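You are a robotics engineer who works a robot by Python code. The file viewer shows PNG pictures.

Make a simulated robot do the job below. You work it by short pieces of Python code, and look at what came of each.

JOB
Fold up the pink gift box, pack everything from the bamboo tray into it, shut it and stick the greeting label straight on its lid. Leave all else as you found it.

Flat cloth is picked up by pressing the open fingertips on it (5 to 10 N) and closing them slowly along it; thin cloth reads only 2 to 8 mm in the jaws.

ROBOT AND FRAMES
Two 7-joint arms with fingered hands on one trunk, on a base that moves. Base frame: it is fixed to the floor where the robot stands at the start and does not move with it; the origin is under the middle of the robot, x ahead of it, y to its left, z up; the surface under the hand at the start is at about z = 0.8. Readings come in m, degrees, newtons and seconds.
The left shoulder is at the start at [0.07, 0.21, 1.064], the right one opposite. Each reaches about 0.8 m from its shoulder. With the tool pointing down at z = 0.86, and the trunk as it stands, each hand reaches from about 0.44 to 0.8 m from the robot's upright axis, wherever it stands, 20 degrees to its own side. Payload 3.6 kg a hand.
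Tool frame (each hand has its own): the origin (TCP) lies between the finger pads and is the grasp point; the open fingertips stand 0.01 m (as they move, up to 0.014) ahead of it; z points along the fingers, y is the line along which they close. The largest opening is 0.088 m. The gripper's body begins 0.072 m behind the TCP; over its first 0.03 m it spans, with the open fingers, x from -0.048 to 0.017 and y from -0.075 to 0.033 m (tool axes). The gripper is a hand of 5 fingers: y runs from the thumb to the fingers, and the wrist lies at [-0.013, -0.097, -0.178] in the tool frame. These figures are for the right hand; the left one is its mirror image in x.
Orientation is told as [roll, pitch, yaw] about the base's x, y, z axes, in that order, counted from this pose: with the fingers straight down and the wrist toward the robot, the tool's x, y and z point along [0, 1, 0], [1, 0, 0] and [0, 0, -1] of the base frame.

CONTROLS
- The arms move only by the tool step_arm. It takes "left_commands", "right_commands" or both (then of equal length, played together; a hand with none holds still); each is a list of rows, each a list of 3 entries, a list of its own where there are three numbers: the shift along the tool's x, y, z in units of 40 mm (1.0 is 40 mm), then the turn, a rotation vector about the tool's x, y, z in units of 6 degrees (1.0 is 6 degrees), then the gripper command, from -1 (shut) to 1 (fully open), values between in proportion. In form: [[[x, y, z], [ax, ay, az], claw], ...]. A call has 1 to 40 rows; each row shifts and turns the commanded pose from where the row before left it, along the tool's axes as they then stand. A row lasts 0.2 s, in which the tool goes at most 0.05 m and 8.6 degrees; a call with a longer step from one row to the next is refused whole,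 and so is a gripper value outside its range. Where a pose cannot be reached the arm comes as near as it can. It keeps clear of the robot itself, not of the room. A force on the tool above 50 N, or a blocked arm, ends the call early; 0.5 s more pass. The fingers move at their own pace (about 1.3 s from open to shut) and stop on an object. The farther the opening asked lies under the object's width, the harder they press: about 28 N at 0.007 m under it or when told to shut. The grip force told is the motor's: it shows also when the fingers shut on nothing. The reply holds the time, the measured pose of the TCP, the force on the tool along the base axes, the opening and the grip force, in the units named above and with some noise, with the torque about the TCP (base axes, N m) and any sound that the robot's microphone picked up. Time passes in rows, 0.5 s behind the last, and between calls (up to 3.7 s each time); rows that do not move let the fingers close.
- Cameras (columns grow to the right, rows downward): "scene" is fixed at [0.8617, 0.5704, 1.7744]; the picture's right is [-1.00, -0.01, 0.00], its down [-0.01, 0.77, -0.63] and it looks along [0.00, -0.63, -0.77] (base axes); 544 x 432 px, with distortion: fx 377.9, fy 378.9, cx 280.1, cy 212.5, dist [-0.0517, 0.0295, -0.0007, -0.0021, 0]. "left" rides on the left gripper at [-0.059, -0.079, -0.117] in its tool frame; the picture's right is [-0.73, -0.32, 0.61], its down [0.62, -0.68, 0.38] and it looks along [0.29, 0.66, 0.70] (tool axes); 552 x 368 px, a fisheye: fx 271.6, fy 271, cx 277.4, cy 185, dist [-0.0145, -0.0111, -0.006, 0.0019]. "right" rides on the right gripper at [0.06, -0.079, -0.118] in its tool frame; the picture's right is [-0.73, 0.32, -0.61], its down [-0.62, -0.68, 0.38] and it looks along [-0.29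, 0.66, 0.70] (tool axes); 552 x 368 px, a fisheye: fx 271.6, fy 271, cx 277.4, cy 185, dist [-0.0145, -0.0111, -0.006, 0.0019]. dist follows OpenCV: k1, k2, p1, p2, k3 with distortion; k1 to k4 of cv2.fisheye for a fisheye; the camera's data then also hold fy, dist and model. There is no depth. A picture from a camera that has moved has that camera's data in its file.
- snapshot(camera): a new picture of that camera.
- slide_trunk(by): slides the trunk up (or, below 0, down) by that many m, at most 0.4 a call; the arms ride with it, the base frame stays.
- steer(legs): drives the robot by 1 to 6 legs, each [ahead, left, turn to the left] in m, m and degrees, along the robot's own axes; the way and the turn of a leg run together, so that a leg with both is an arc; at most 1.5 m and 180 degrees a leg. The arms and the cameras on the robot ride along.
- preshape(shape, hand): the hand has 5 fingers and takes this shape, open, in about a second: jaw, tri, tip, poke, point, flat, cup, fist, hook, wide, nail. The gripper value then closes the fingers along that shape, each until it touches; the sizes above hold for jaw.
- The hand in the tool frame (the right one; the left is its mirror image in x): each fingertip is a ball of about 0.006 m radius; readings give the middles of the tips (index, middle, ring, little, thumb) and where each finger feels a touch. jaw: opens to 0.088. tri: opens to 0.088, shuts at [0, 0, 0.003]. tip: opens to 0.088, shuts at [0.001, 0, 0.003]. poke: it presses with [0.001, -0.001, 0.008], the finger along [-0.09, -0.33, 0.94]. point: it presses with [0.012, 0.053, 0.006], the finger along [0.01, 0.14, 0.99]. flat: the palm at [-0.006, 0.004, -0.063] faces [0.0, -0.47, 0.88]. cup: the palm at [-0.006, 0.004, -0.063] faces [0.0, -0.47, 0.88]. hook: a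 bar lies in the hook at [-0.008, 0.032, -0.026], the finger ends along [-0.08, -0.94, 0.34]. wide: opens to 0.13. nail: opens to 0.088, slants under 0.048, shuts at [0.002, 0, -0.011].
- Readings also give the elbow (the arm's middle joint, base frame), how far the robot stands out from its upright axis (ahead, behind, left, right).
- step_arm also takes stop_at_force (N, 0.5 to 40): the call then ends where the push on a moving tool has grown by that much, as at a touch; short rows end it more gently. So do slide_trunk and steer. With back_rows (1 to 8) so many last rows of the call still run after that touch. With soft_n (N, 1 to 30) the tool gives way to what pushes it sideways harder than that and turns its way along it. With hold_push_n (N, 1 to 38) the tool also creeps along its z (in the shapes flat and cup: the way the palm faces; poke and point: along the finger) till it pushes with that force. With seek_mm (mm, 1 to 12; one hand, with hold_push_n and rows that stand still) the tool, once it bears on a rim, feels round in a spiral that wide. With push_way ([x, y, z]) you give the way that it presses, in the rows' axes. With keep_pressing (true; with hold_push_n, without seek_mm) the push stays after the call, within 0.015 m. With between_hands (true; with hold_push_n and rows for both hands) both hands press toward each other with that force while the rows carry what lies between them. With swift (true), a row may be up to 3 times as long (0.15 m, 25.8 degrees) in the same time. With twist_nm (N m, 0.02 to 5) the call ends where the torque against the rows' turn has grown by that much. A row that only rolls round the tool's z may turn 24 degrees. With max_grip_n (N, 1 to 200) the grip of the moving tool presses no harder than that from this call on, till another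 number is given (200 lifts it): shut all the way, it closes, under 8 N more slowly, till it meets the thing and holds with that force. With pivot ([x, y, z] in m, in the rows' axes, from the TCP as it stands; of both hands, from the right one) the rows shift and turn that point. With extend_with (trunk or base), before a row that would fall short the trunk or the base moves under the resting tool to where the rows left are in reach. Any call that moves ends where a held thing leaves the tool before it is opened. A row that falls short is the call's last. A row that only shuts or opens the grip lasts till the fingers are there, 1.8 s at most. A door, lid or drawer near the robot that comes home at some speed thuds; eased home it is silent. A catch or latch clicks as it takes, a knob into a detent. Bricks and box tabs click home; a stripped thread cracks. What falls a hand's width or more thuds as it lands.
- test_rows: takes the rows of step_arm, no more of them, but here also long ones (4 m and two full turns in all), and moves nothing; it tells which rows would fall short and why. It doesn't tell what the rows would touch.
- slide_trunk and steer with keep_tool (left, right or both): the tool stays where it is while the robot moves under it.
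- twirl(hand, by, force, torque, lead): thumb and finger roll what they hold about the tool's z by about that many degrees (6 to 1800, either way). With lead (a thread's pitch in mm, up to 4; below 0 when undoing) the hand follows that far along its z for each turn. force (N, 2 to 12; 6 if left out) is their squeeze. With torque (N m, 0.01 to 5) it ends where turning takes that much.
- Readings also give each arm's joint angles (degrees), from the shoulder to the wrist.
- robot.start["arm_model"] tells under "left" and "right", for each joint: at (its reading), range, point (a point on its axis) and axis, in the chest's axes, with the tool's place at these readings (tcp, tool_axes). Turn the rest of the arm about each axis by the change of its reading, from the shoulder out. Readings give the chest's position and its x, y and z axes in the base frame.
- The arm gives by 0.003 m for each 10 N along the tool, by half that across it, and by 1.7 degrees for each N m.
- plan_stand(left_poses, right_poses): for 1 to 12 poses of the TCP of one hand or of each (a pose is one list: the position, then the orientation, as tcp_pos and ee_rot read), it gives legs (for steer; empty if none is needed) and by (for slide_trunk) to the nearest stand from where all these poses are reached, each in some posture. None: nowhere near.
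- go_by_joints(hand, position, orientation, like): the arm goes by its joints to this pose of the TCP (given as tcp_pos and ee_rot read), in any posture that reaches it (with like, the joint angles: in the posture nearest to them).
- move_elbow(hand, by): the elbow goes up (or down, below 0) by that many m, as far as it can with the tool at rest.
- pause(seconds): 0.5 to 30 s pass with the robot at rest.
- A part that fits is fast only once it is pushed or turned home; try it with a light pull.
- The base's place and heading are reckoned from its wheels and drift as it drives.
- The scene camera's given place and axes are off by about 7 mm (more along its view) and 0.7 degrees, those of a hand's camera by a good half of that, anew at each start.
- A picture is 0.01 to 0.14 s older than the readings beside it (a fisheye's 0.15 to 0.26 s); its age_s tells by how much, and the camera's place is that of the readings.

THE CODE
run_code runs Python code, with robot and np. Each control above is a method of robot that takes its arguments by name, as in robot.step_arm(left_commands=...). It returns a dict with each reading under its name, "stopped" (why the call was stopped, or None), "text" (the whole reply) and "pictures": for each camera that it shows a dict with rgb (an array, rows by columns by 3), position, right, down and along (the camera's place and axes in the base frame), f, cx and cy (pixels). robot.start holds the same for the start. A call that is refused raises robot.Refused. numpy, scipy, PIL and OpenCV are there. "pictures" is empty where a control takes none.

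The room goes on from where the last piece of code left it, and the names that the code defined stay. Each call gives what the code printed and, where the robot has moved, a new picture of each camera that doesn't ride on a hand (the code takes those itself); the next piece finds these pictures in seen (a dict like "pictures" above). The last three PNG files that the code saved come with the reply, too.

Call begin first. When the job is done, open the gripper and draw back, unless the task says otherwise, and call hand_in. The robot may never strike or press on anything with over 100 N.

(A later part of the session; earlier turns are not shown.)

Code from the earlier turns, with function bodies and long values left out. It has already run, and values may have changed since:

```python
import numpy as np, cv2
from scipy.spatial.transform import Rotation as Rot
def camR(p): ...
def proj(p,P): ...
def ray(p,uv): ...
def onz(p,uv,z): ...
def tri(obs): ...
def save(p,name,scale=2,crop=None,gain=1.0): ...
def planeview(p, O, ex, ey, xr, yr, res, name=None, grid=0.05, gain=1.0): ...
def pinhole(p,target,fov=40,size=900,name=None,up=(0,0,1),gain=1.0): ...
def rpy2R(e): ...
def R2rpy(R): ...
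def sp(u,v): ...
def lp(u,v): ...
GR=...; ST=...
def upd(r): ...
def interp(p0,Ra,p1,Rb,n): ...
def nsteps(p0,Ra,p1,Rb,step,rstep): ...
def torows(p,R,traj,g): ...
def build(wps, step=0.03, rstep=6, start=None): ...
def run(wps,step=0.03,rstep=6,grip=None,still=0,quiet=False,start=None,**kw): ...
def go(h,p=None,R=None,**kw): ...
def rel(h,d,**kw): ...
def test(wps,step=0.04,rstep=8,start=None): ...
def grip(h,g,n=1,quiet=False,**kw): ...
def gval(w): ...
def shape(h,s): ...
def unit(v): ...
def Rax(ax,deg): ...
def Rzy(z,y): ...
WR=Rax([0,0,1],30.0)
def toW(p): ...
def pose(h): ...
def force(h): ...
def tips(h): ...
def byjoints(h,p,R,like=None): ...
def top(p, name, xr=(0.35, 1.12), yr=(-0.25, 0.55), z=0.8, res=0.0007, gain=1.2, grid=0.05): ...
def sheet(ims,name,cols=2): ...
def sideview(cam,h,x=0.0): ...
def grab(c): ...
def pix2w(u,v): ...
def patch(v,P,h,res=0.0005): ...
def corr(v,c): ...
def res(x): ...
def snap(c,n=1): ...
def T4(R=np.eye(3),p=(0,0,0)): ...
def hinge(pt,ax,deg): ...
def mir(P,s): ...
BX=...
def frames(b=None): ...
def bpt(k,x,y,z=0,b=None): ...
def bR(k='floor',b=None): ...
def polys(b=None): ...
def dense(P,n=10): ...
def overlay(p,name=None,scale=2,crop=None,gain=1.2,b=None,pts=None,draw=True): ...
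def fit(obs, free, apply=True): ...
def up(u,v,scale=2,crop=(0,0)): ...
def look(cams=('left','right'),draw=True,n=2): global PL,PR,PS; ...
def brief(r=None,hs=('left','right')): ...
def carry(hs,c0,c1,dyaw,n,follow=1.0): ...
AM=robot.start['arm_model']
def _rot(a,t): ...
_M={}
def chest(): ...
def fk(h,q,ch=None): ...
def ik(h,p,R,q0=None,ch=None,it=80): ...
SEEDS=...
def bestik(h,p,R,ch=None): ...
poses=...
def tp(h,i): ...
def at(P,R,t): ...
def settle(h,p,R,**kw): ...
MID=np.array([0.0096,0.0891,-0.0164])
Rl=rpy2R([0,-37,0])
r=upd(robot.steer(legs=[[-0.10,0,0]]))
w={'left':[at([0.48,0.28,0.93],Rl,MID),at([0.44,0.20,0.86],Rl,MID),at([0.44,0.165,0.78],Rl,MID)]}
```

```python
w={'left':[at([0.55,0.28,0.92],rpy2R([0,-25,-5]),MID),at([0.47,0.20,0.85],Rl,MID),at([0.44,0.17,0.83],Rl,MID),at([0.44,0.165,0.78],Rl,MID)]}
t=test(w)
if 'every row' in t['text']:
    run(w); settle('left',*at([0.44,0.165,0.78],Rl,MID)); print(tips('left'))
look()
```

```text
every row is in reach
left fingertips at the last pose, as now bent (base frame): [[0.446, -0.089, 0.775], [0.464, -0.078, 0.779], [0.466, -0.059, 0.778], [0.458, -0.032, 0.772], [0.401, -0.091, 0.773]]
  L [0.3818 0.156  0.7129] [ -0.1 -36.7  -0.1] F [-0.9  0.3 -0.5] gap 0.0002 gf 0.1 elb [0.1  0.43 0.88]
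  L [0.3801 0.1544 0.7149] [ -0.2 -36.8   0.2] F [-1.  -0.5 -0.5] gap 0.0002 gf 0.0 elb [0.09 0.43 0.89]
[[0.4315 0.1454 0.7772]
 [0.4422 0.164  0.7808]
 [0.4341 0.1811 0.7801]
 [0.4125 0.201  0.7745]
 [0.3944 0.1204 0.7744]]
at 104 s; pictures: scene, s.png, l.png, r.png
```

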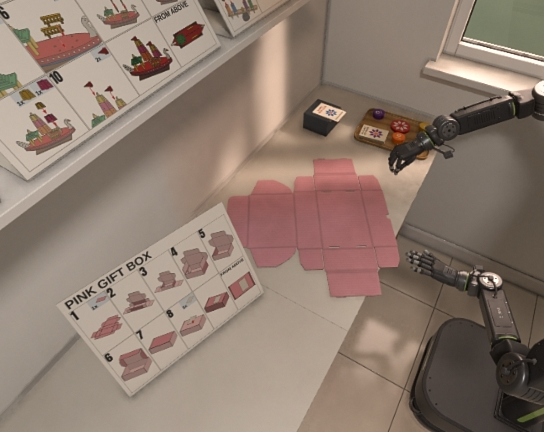

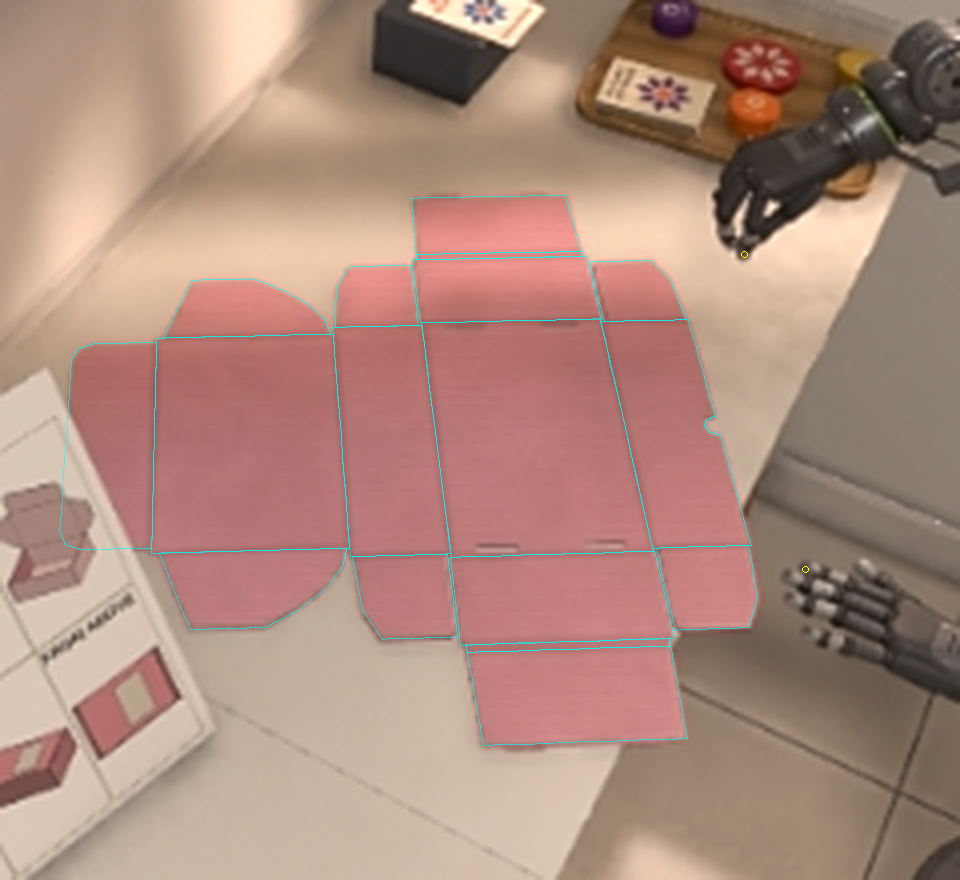

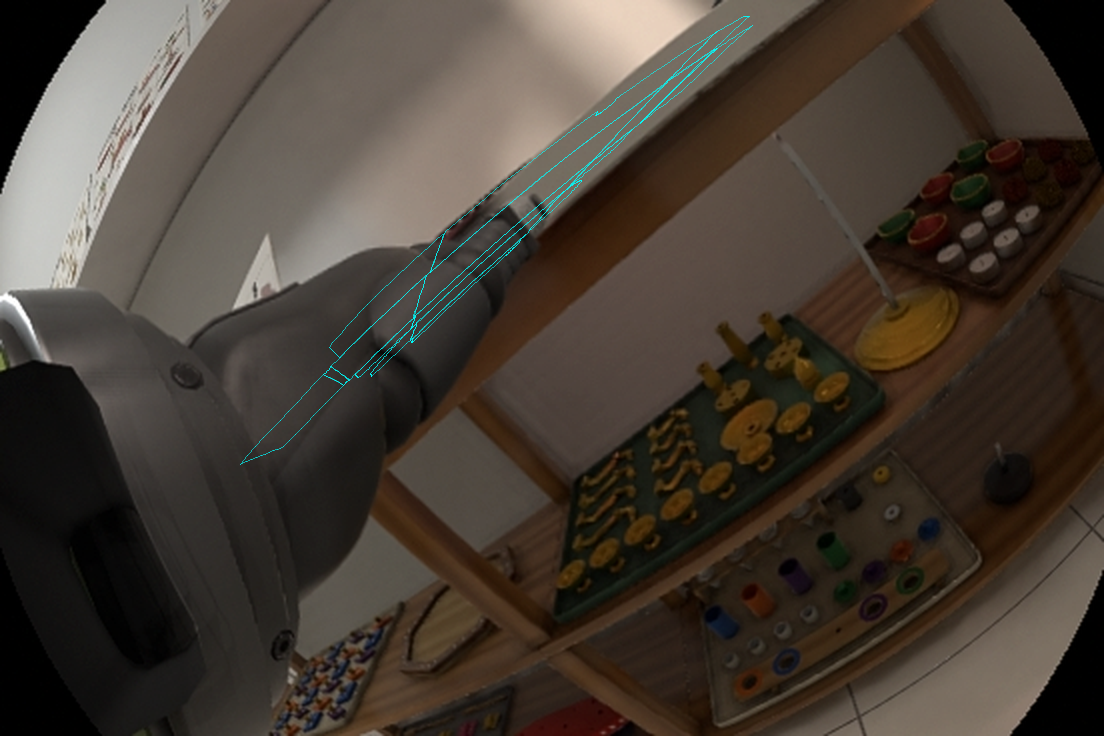

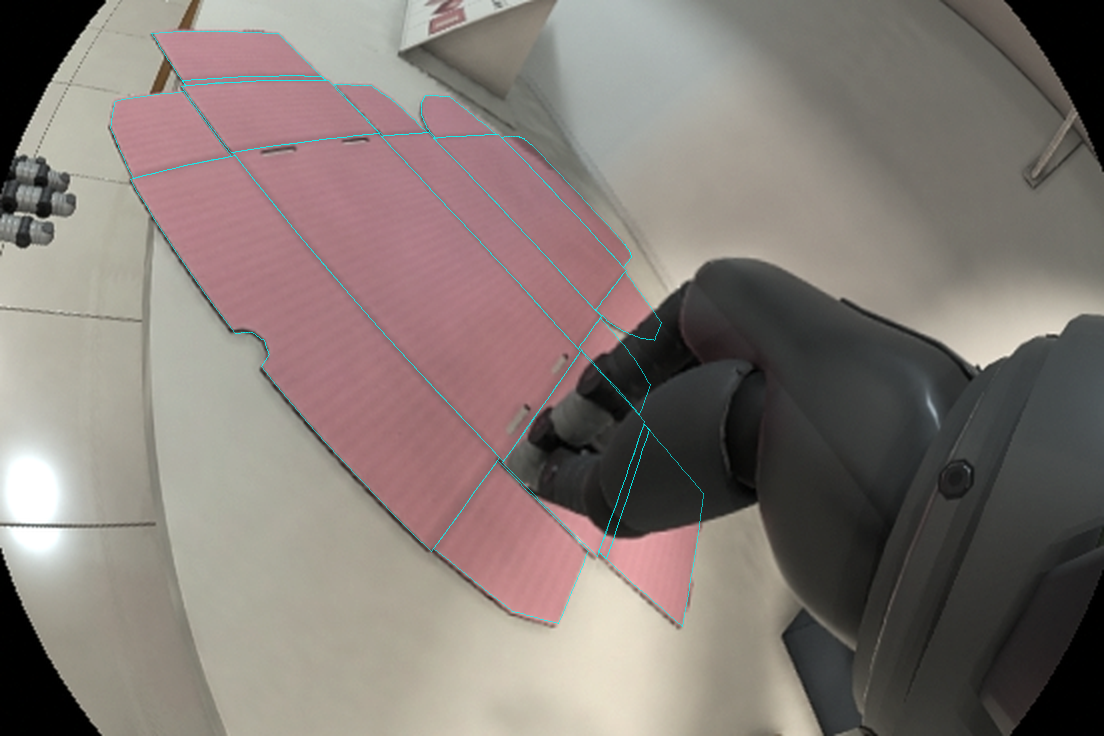

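```python
go('left',*at([0.485,0.163,0.78],Rl,MID),step=0.01,stop_at_force=4); print(tips('left')[1])
go('left',*at([0.486,0.163,0.825],Rl,MID),step=0.005,still=4); print(tips('left')[1])
look(('right',))
```

```text
L [0.4227 0.1546 0.7129] [ -0.1 -36.8   0.2] F [ 0.9 -0.2  0.6] gap 0.0002 gf 0.0 elb [0.12 0.42 0.88]
[0.4848 0.1641 0.7788]
  L [0.4236 0.1528 0.7575] [  0.1 -37.3  -0.2] F [-0.1  0.2  0.5] gap 0.0002 gf 0.1 elb [0.11 0.43 0.89]
  * left_mean force: [0.03, 0.25, -0.55]
  * left_touch: [-, -, [0.0244, 0.0852, -0.0264], -, -]
[0.4853 0.1616 0.8212]
at 110 s; pictures: scene, s.png, r.png
```

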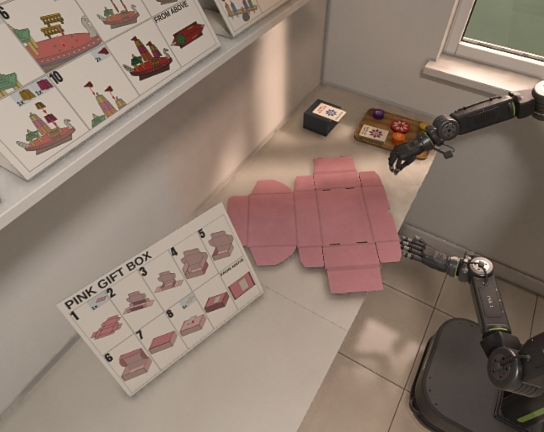

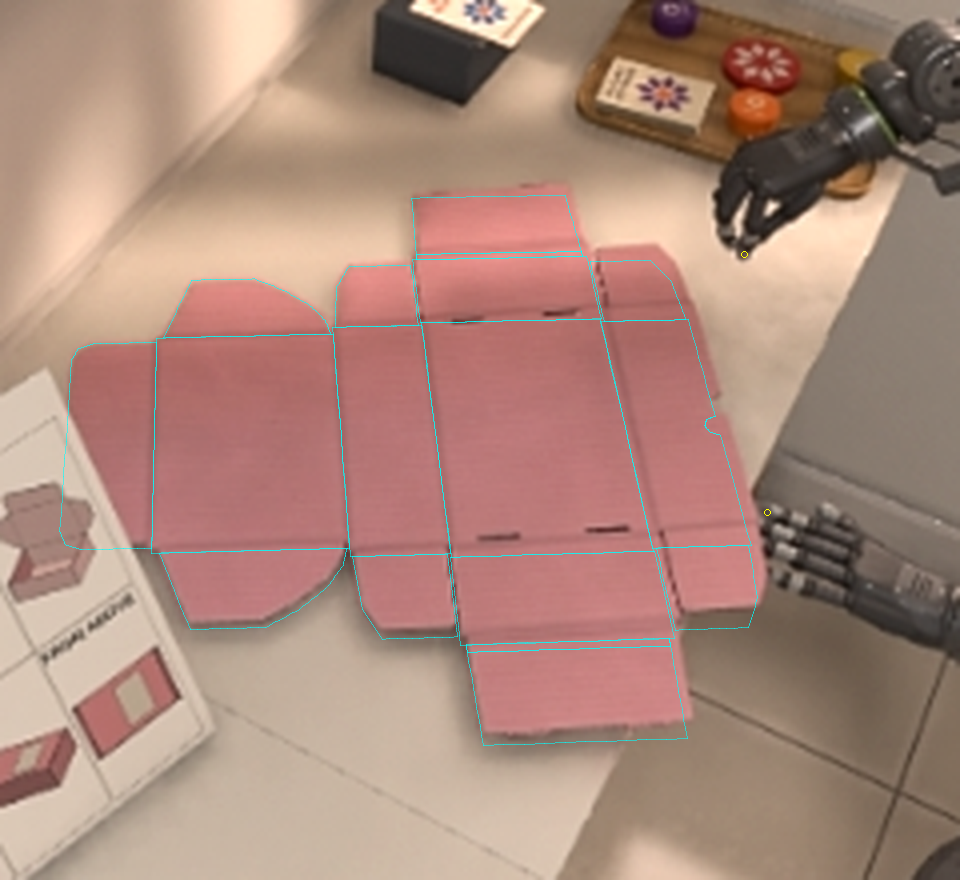

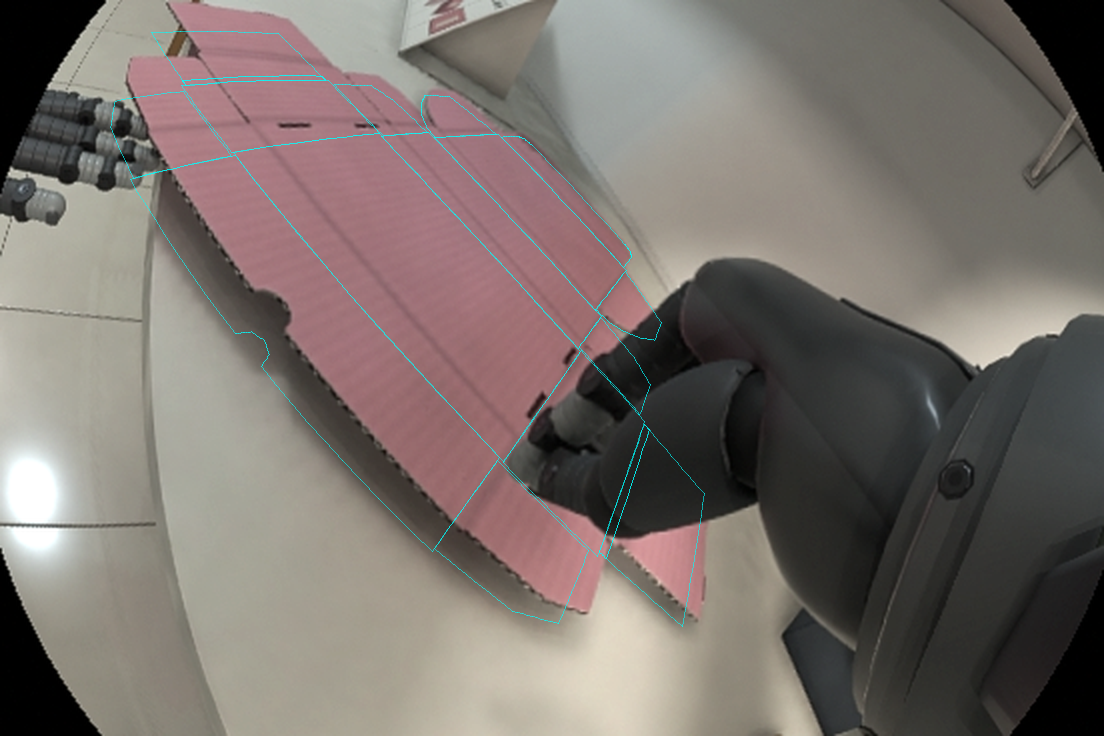

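```python
def B(x,y,z=0): # point given in the flat-lying box frame, z above the table
    return np.array([BX['x'],BX['y'],0.8])+Rax([0,0,1],BX['yaw'])@np.array([x,y,z])
def BRo(e): return Rax([0,0,1],BX['yaw'])@rpy2R(e)
def toB(P): return (np.array(P)-[BX['x'],BX['y'],0.8])@Rax([0,0,1],BX['yaw'])
Rl2=rpy2R([0,-24,8])
w={'left':[at(B(-0.14,0.11,0.026),rpy2R([0,-26,3]),MID),at(B(-0.135,0.06,0.026),Rl2,MID)]}
t=test(w); run(w,step=0.006,rstep=2,still=1); print(toB(tips('left')))
Rr=BRo([0,-4,12])
w={'right':[(B(0.015,-0.06,0.09),Rr),(B(0.015,-0.06,0.045),Rr)]}
t=test(w); run(w,still=2)
for z in(0.028,0.02,0.016):
    go('right',B(0.015,-0.06,z),Rr,step=0.004,still=4,quiet=True); print(z,toB(pose('right')[0]),ST['left_mean force'],ST['right_mean force'])
look()
```

```text
every row is in reach
left fingertips at the last pose, as now bent (base frame): [[0.504, -0.169, 0.826], [0.519, -0.155, 0.826], [0.519, -0.135, 0.828], [0.507, -0.11, 0.828], [0.459, -0.177, 0.831]]
  L [0.4543 0.1067 0.7763] [ -0.2 -24.    7.9] F [-0.7  0.5 -1. ] gap 0.0002 gf 0.1 elb [0.13 0.34 0.88]
  * left_touch: [-, -, [0.0279, 0.0819, -0.0287], -, -]
[[-0.1521  0.0469  0.0276]
 [-0.1367  0.0608  0.0211]
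 [-0.1354  0.0801  0.0275]
 [-0.1465  0.1061  0.0298]
 [-0.1973  0.0407  0.0312]]
right hand would fall short: row 6, 7, 8 (row 6: the arm is stretched; short by 0.024 m and 1.0 degrees; no clear posture reaches the last pose from here; it does with the base 0.1 m ahead and 0.0 to the left; with extend_with the robot looks for a place from which the rows are in reach)
right fingertips at the last pose, as now bent (base frame): [[0.676, -0.262, 0.843], [0.683, -0.274, 0.843], [0.685, -0.287, 0.846], [0.689, -0.3, 0.857], [0.677, -0.269, 0.845]]
  R [0.7031 0.091  0.8905] [-0.2 -5.4 44.9] F [-0.  -0.1  0.8] gap 0.0 gf 10.6 elb [ 0.34 -0.03  1.12]
  * left_touch: [-, -, [0.0284, 0.0833, -0.0264], -, -]
  * right hand out of reach, approached as far as the arm can: row 7 (row 7: the arm is stretched; short by 0.024 m and 1.0 degrees)
0.028 [-0.0076 -0.0633  0.0846] [0.03, 0.25, -0.55] [-0.23, -0.01, 0.11]
0.02 [-0.0079 -0.0614  0.0776] [0.03, 0.25, -0.55] [-0.23, -0.01, 0.11]
0.016 [-0.0093 -0.0589  0.0743] [0.03, 0.25, -0.55] [-0.23, -0.01, 0.11]
at 121 s; pictures: scene, s.png, l.png, r.png
```

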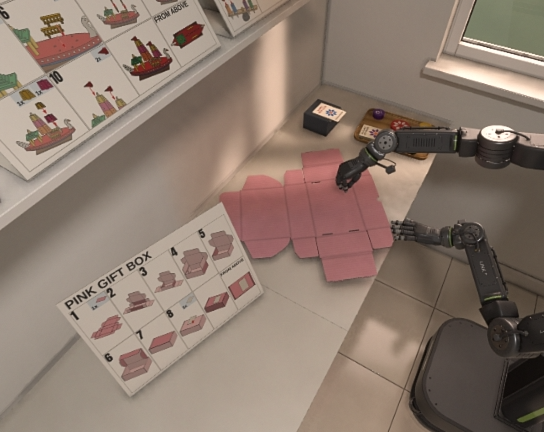

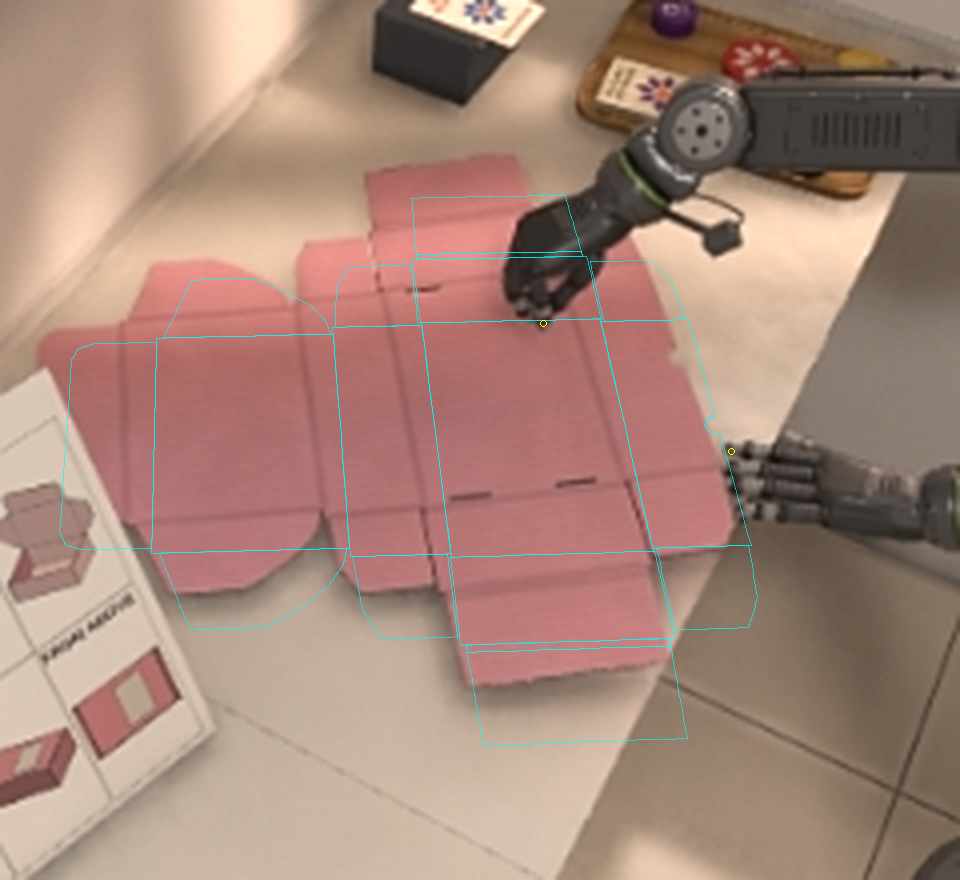

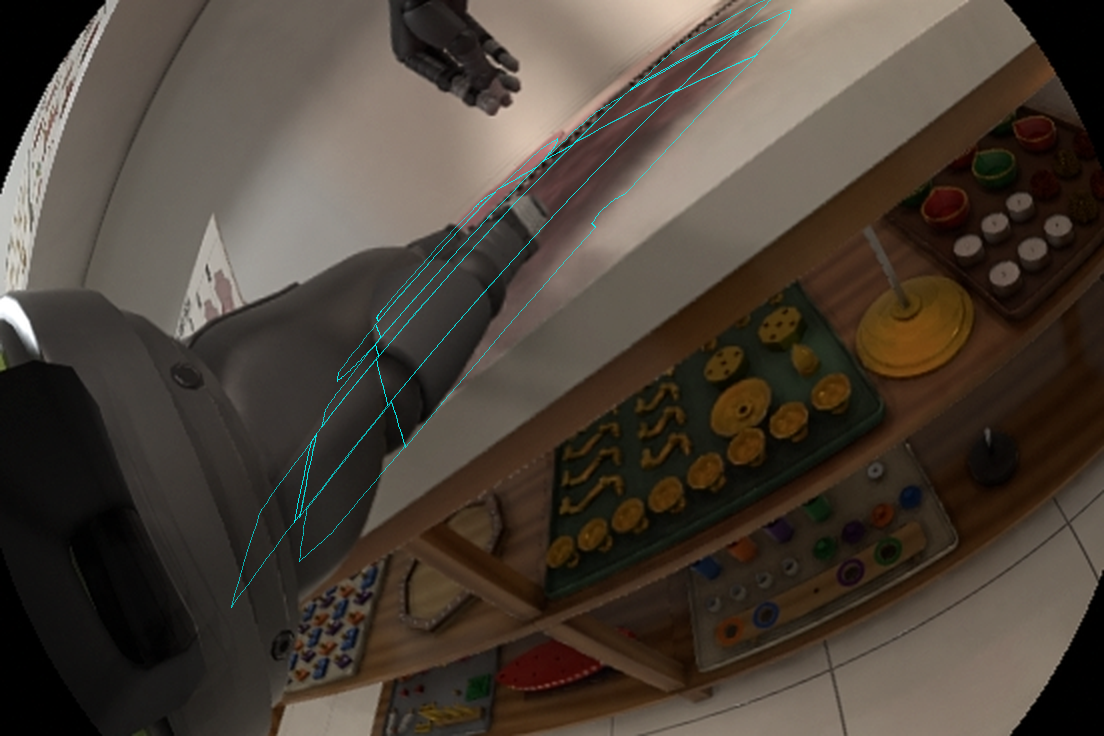

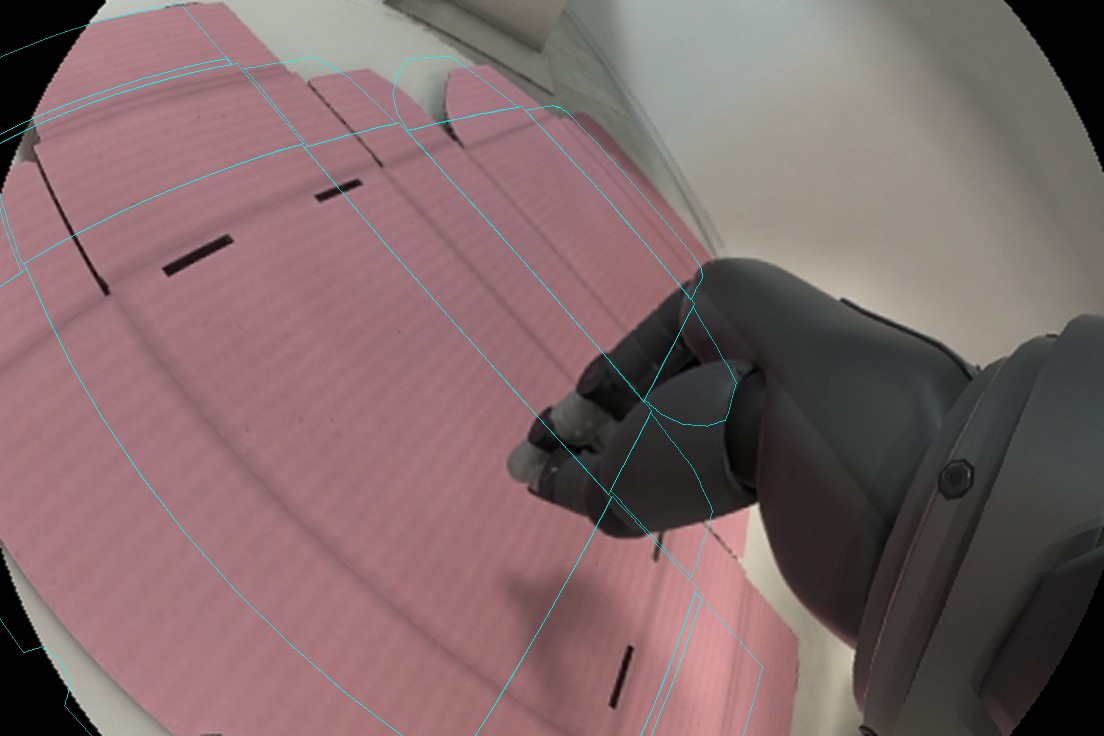

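```python
def ok(w,**kw):
    st,tr=build(w,0.02,4,kw.get('start'))
    n=len(next(iter(tr.values())))
    if n>40:
        idx=np.unique(np.round(np.linspace(0,n-1,40)).astype(int)); tr={h:[tr[h][i] for i in idx] for h in tr}
    r=robot.test_rows(**{h+'_commands':torows(*st[h],tr[h],GR[h]) for h in w})
    good=r['text'].startswith('every row')
    if not good: print('NOT IN REACH:',[l for l in r['text'].split('\n') if 'short' in l])
    return good
def do(w,**kw):
    if not ok(w): raise RuntimeError('not in reach')
    return run(w,**kw)
do({'right':[([0.58,0.02,0.93],rpy2R([0,-15,40]))]})
do({'left':[at([0.485,0.165,0.826],rpy2R([0,-26,3]),MID)]},step=0.005,rstep=2,still=1)
r=upd(robot.steer(legs=[[0.05,0,0]],keep_tool='left')); brief(r)
r=upd(robot.slide_trunk(by=-0.02,keep_tool='left')); brief(r)
look(('right',))
```

```text
R [0.5773 0.0205 0.9311] [ -0.2 -14.9  40.3] F [-0.3 -0.1 -0.1] gap 0.0 gf 9.9 elb [ 0.26 -0.27  1.14]
  * left_touch: [-, [0.0114, 0.09, -0.0203], -, -, -]
  L [0.4128 0.1513 0.7734] [  0.1 -25.9   3.1] F [ 0.1 -1.1  0.8] gap 0.0002 gf 0.1 elb [0.1  0.41 0.88]
  L [0.4125 0.1512 0.7735] [  0.1 -25.9   3.1] F [ 0.   0.7 -0.5] gap 0.0002 gf 0.1 elb [0.11 0.41 0.88]
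  R [0.6278 0.0194 0.9315] [ -0.2 -14.9  40.3] F [ 0.4 -1.1  0.6] gap 0.0 gf 9.9 elb [ 0.31 -0.27  1.14]
  L [0.4124 0.1513 0.773 ] [  0.1 -25.9   3.1] F [-0.3 -0.1 -1. ] gap 0.0002 gf 0.1 elb [0.11 0.41 0.86]
  R [0.6272 0.0191 0.9106] [ -0.2 -14.9  40.3] F [-0.1 -0.3  0.7] gap 0.0 gf 9.8 elb [ 0.31 -0.27  1.12]
at 129 s; pictures: scene, s.png, r.png
```

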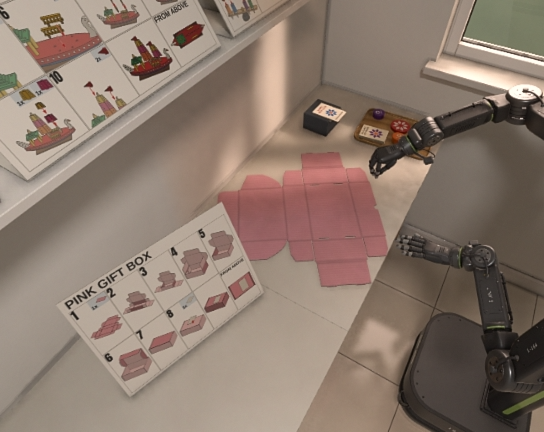

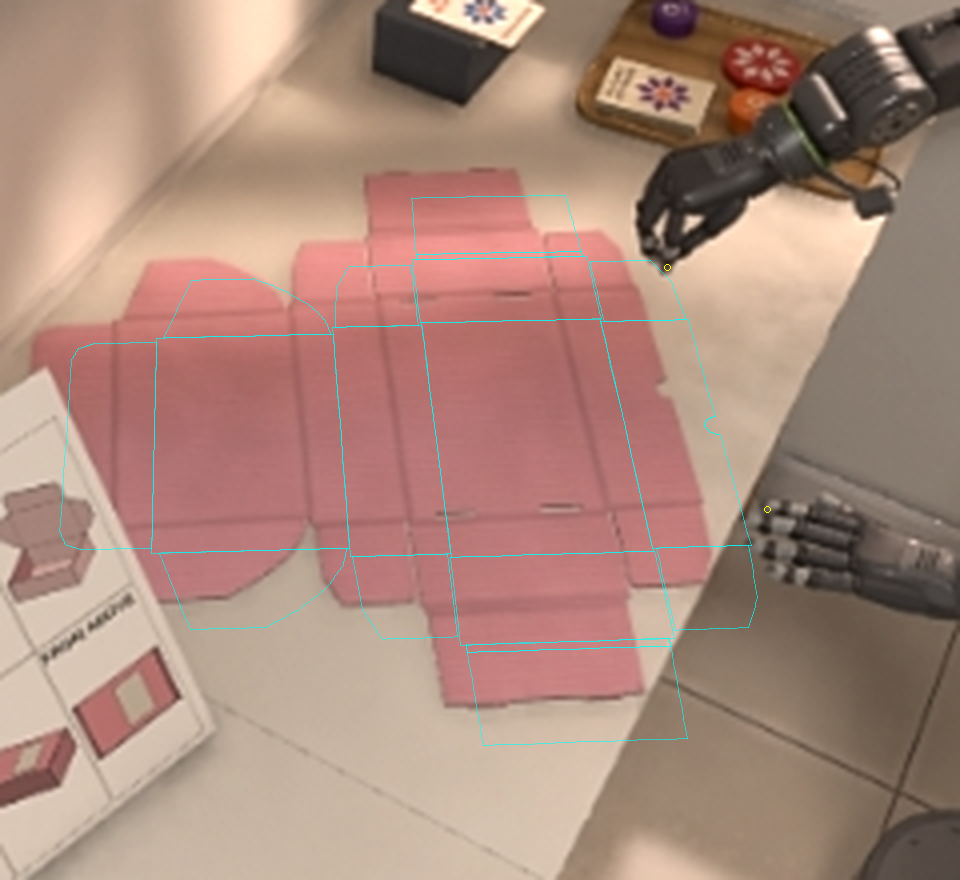

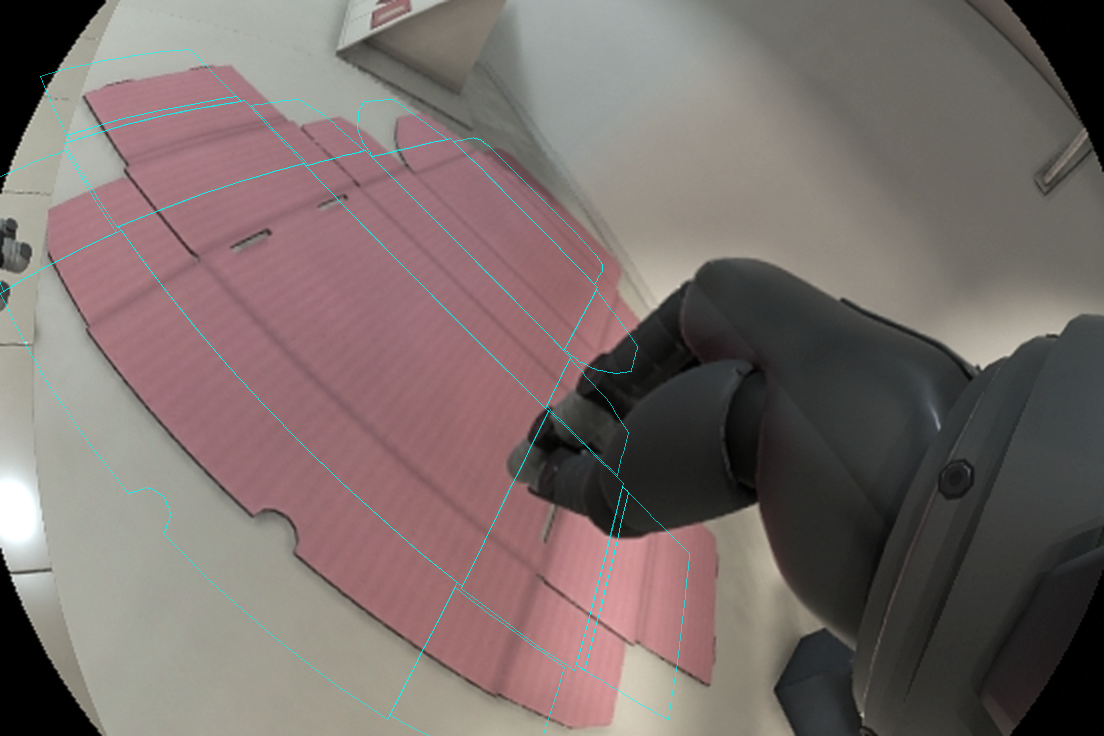

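```python
fit([(PR,up(197,256),'floor',-.08,.121),(PR,up(544,577),'floor',-.08,-.121),(PR,up(359,184),'floor',.08,.121),(PR,up(710,685),'Ir',-.073,-.283),(PR,up(84,95),'Il',-.073,.283),(PR,up(231,65),'Il',.073,.283)],['x','y','yaw'])
do({'left':[at([0.56,0.30,0.88],rpy2R([0,-20,0]),MID),([0.56,0.36,0.93],rpy2R([0,-12,-10]))],'right':[(None,None),([0.58,-0.02,1.0],rpy2R([0,-12,15]))]})
shape('left','point');shape('right','point')
do({'left':[([0.56,0.38,1.0],None)]})
r=upd(robot.steer(legs=[[0.06,0,0]])); r=upd(robot.slide_trunk(by=-0.08)); brief(r); print(ST['robot x, y, heading'],ST['left_fingertips'],ST['right_fingertips'])
upd(robot.pause(seconds=0.5))
look()
```

```text
{'x': np.float64(0.7222), 'y': np.float64(0.1377), 'yaw': np.float64(34.7011)} res [2.4 3.1 1.3 0.5 0.2 1. ]
  L [0.5618 0.3599 0.9273] [ -0.2 -11.8 -10.1] F [-0.   0.7  0.7] gap 0.0002 gf 0.0 elb [0.22 0.57 0.97]
  R [ 0.5791 -0.0186  0.9997] [ -0.1 -12.1  14.9] F [ 0.7 -0.5 -0.4] gap 0.0 gf 10.3 elb [ 0.28 -0.3   1.15]
  L [0.5586 0.3789 0.9988] [ -0.2 -11.8 -10.1] F [-0.3 -0.1  0.5] gap 0.0002 gf 0.1 elb [0.24 0.62 1.05]
  L [0.6177 0.3801 0.92  ] [ -0.1 -11.9 -10. ] F [ 0.5  0.4 -0.2] gap 0.0002 gf 0.0 elb [0.3  0.62 0.98]
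  R [ 0.6391 -0.0202  0.9214] [ -0.1 -12.1  14.9] F [ 0.8 -0.6 -0.5] gap 0.0806 gf 0.1 elb [ 0.34 -0.3   1.07]
[0.1473, 0.0946, -29.7] [[-0.0124, 0.0531, 0.0008], [0.0085, -0.0059, -0.0483], [0.0206, -0.0088, -0.0514], [0.0308, -0.0071, -0.0555], [-0.0153, 0.0255, -0.0231]] [[0.0115, 0.0538, 0.0001], [-0.0076, -0.006, -0.0474], [-0.0214, -0.0082, -0.0533], [-0.0311, -0.0084, -0.0554], [0.0153, 0.0256, -0.0233]]
at 141 s; pictures: scene, s.png, l.png, r.png
```

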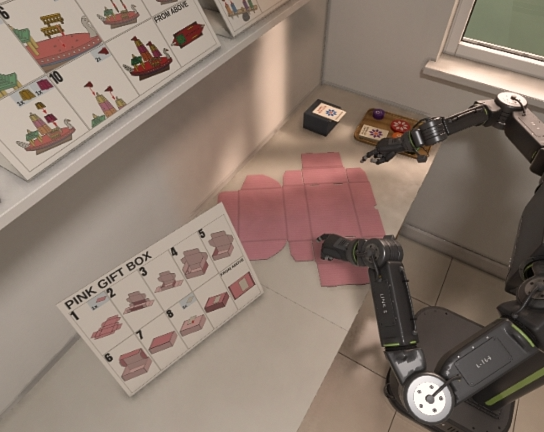

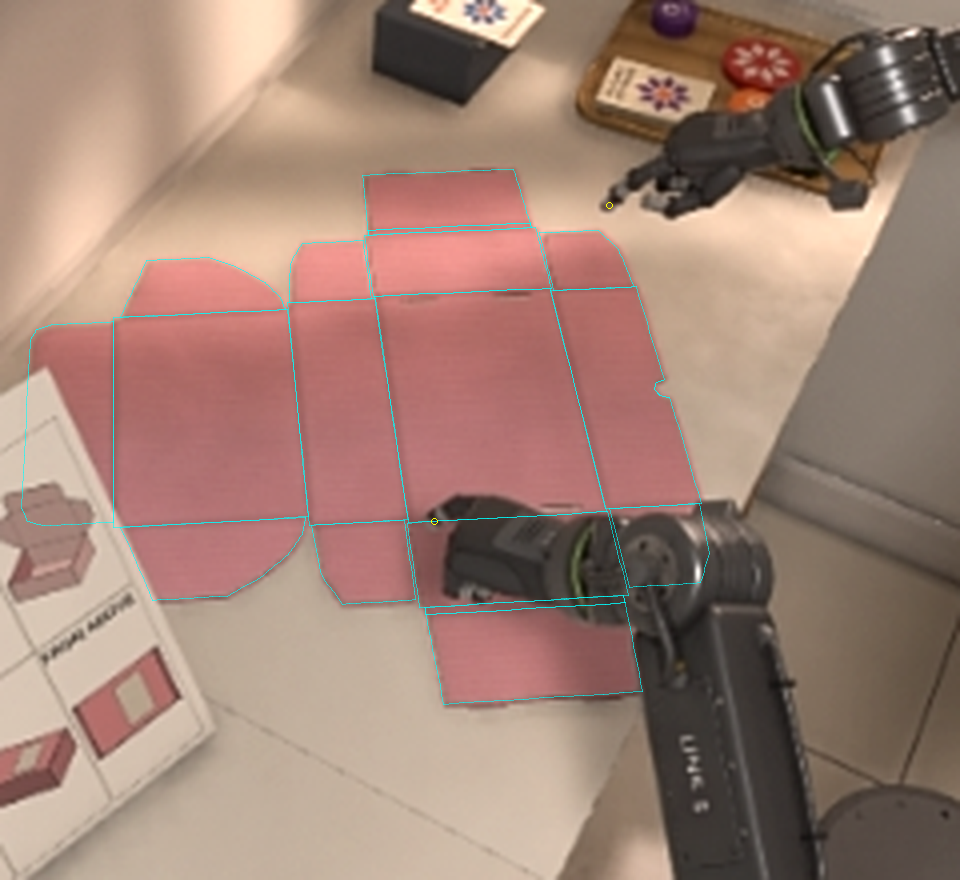

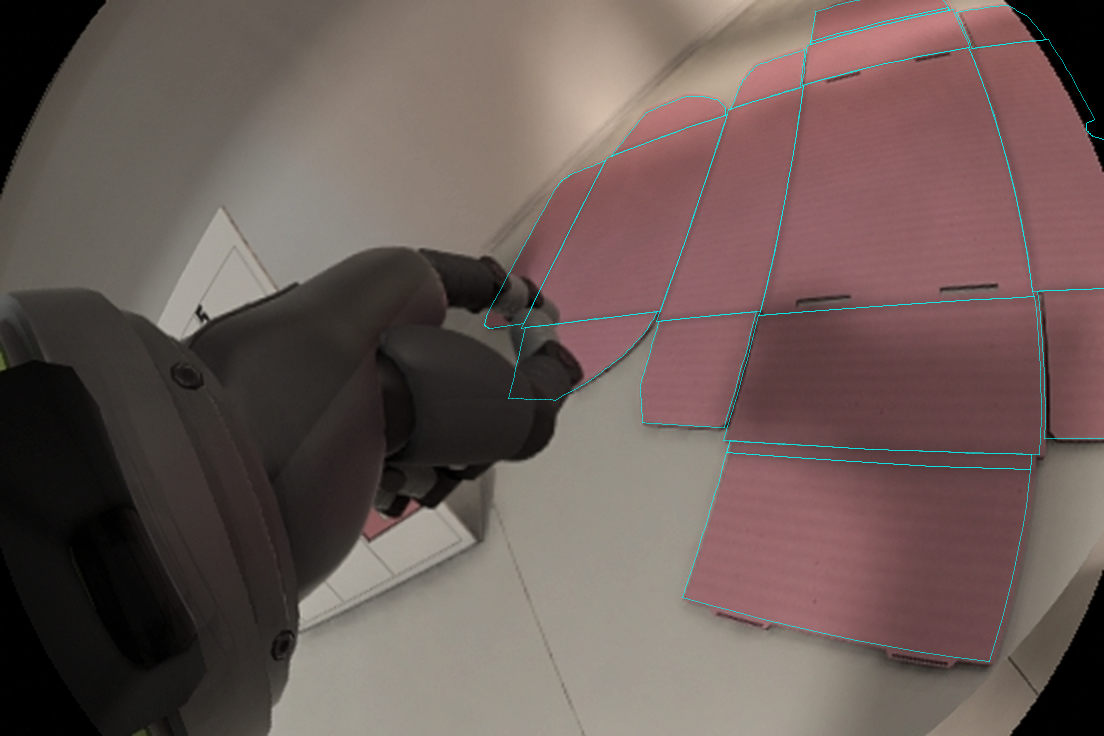

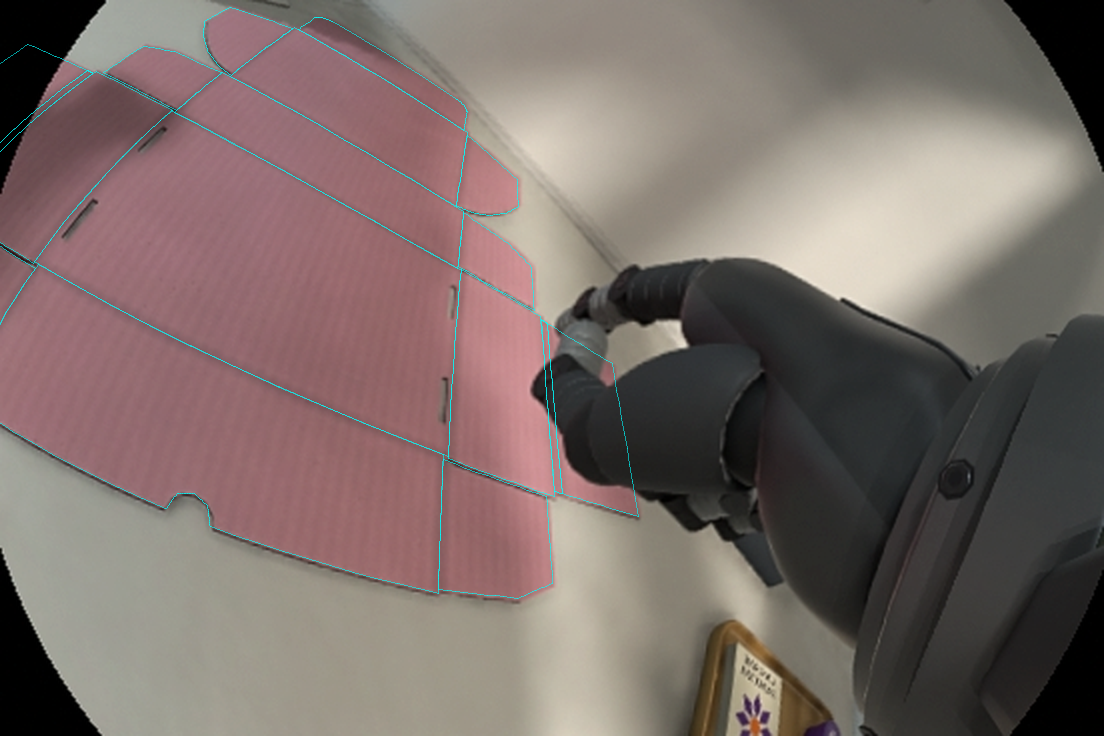

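```python
IDX={'left':np.array([-0.0122,0.053,0.0007]),'right':np.array([0.0117,0.053,0.0004])}
RL=rpy2R([0,-12,-10]); RR=rpy2R([0,-14,15])
PLp=B(0.093,0.207); PRp=B(0.093,-0.207); print(PLp,PRp)
w={'left':[at(PLp+[0,0,0.08],RL,IDX['left']),at(PLp+[0,0,0.02],RL,IDX['left'])],'right':[at(PRp+[0,0,0.08],RR,IDX['right']),at(PRp+[0,0,0.02],RR,IDX['right'])]}
print(ok({'right':[at(PRp+[0,0,0.005],RR,IDX['right'])]}))
do(w,still=1)
for h,P,R in(('left',PLp,RL),('right',PRp,RR)):
    go(h,*at(P+[0,0,0.018],R,tp(h,0)),quiet=True,still=1)
    rel(h,[0,0,-0.018],step=0.002,stop_at_force=2); print(toB(tips(h)[0]),tp(h,0))
look()
```

```text
[0.6808 0.3608 0.8   ] [0.9165 0.0204 0.8   ]
True
  L [0.6328 0.3809 0.8079] [ -0.3 -11.9 -10. ] F [-0.7 -0.  -0.9] gap 0.0002 gf 0.1 elb [0.28 0.61 0.93]
  R [ 0.8718 -0.0037  0.8044] [ -0.  -14.   14.8] F [-0.  -0.6 -0.1] gap 0.0806 gf 0.0 elb [ 0.45 -0.08  1.01]
  L [0.6313 0.3833 0.7928] [  0.  -12.4 -10. ] F [-1.1 -0.1  0.8] gap 0.0002 gf 0.0 elb [0.28 0.61 0.93]
  * left_touch: [[-0.012, 0.0521, 0.0042], -, -, -, -]
[0.0934 0.2083 0.0034] [-0.0124  0.0531  0.0008]
  R [ 0.8675 -0.0057  0.7922] [ -0.1 -14.2  14.8] F [-1.1 -2.1  2.7] gap 0.0 gf 0.0 elb [ 0.45 -0.09  1.  ]
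  * left_touch: [[-0.0125, 0.0515, 0.0045], -, -, -, -]
  * right_touch: [[0.012, 0.0519, 0.0045], -, -, -, -]
  STOPPED: stopped in row 9 (right hand): the force on the tool changed by as much as was asked; the commanded pose now lies on the row's line, as far along as t
[ 0.0908 -0.2076  0.0053] [0.0115 0.0538 0.0001]
at 152 s; pictures: scene, s.png, l.png, r.png
```

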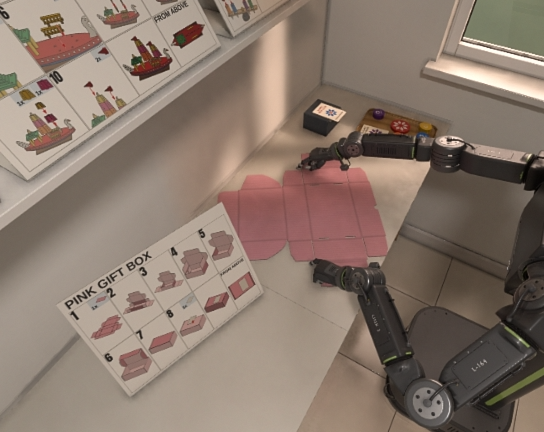

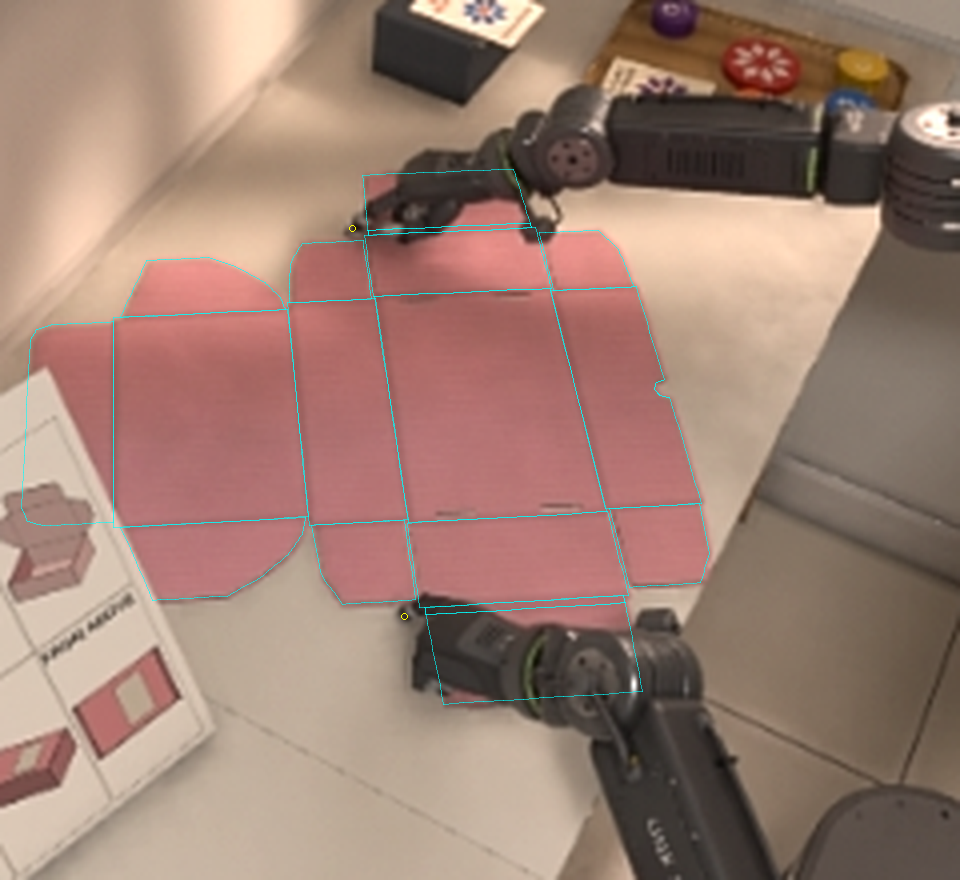

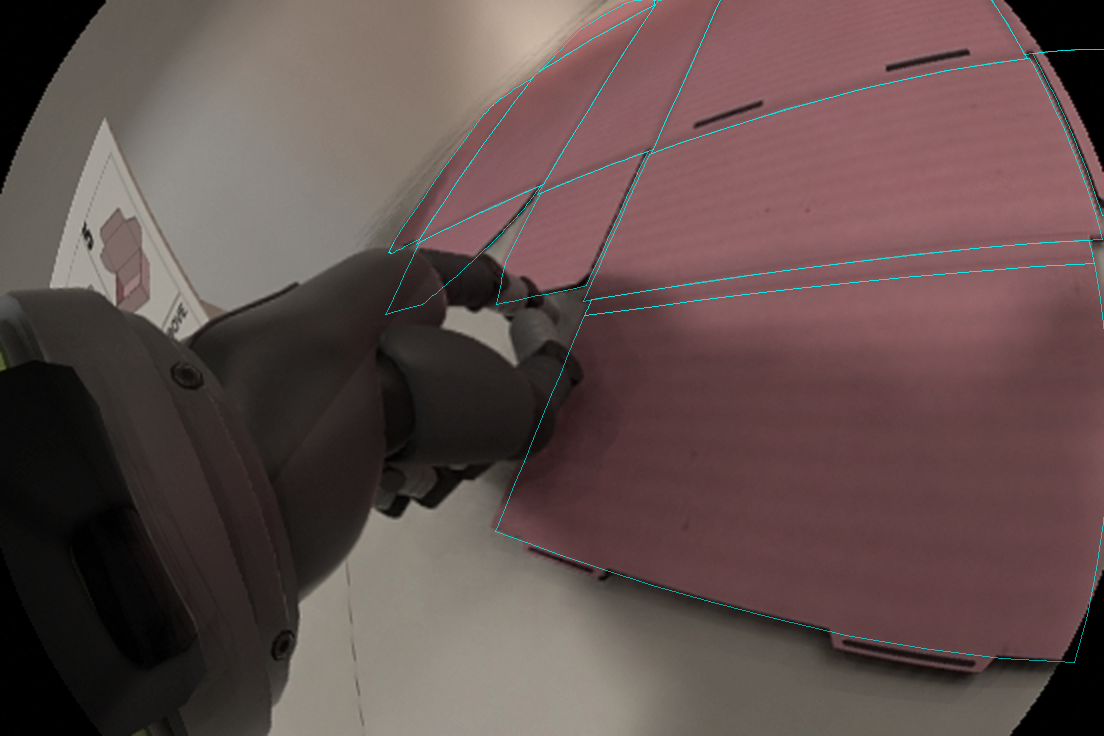

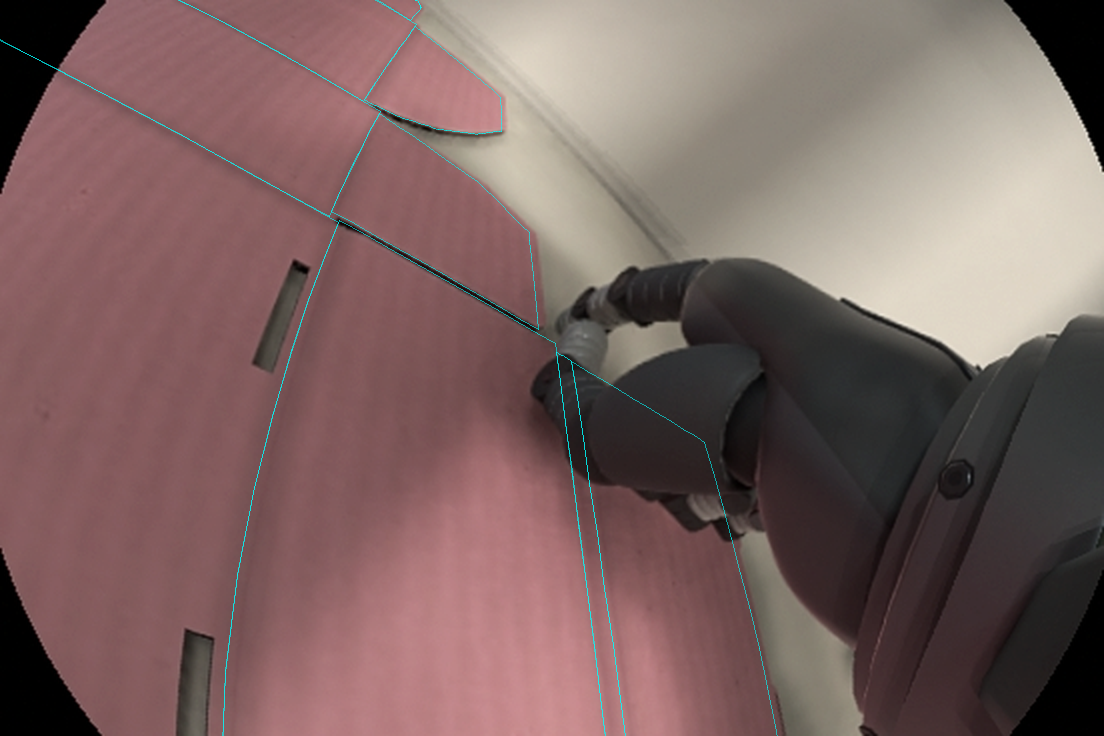

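```python
def pulltraj(x1,y1,yaw1,n=30,z={'left':0.8042,'right':0.805}):
    w={'left':[],'right':[]}
    for i in range(n+1):
        s=i/n; c=np.array([BX['x']*(1-s)+x1*s,BX['y']*(1-s)+y1*s,0]); Q=Rax([0,0,1],BX['yaw']*(1-s)+yaw1*s)
        for h,sg,R in(('left',1,RL),('right',-1,RR)):
            w[h].append(at(c+Q@np.array([0.085,sg*0.202,z[h]]),R,tp(h,0)))
    return w
w=pulltraj(0.585,0.15,0)
print(ok(w))
w1={h:w[h][:11] for h in w}
run(w1,step=0.01,still=1,stop_at_force=10); print(tips('left')[0],tips('right')[0])
look(())
```

```text
True
  L [0.6265 0.3807 0.7932] [  0.  -12.4 -10. ] F [ 0.1 -0.8  0.5] gap 0.0808 gf 0.0 elb [0.27 0.61 0.93]
  R [ 0.7856 -0.0355  0.7908] [ -0.2 -14.1  15.3] F [ 1.3 -0.1  1.9] gap 0.0804 gf 0.0 elb [ 0.4  -0.22  1.01]
  * left_touch: [[-0.0131, 0.0514, 0.0042], -, -, -, -]
  * right_touch: [[0.012, 0.0499, 0.0038], -, -, -, -]
[0.6759 0.3611 0.8038] [ 0.8316 -0.0116  0.8031]
at 156 s; pictures: scene, s.png
```

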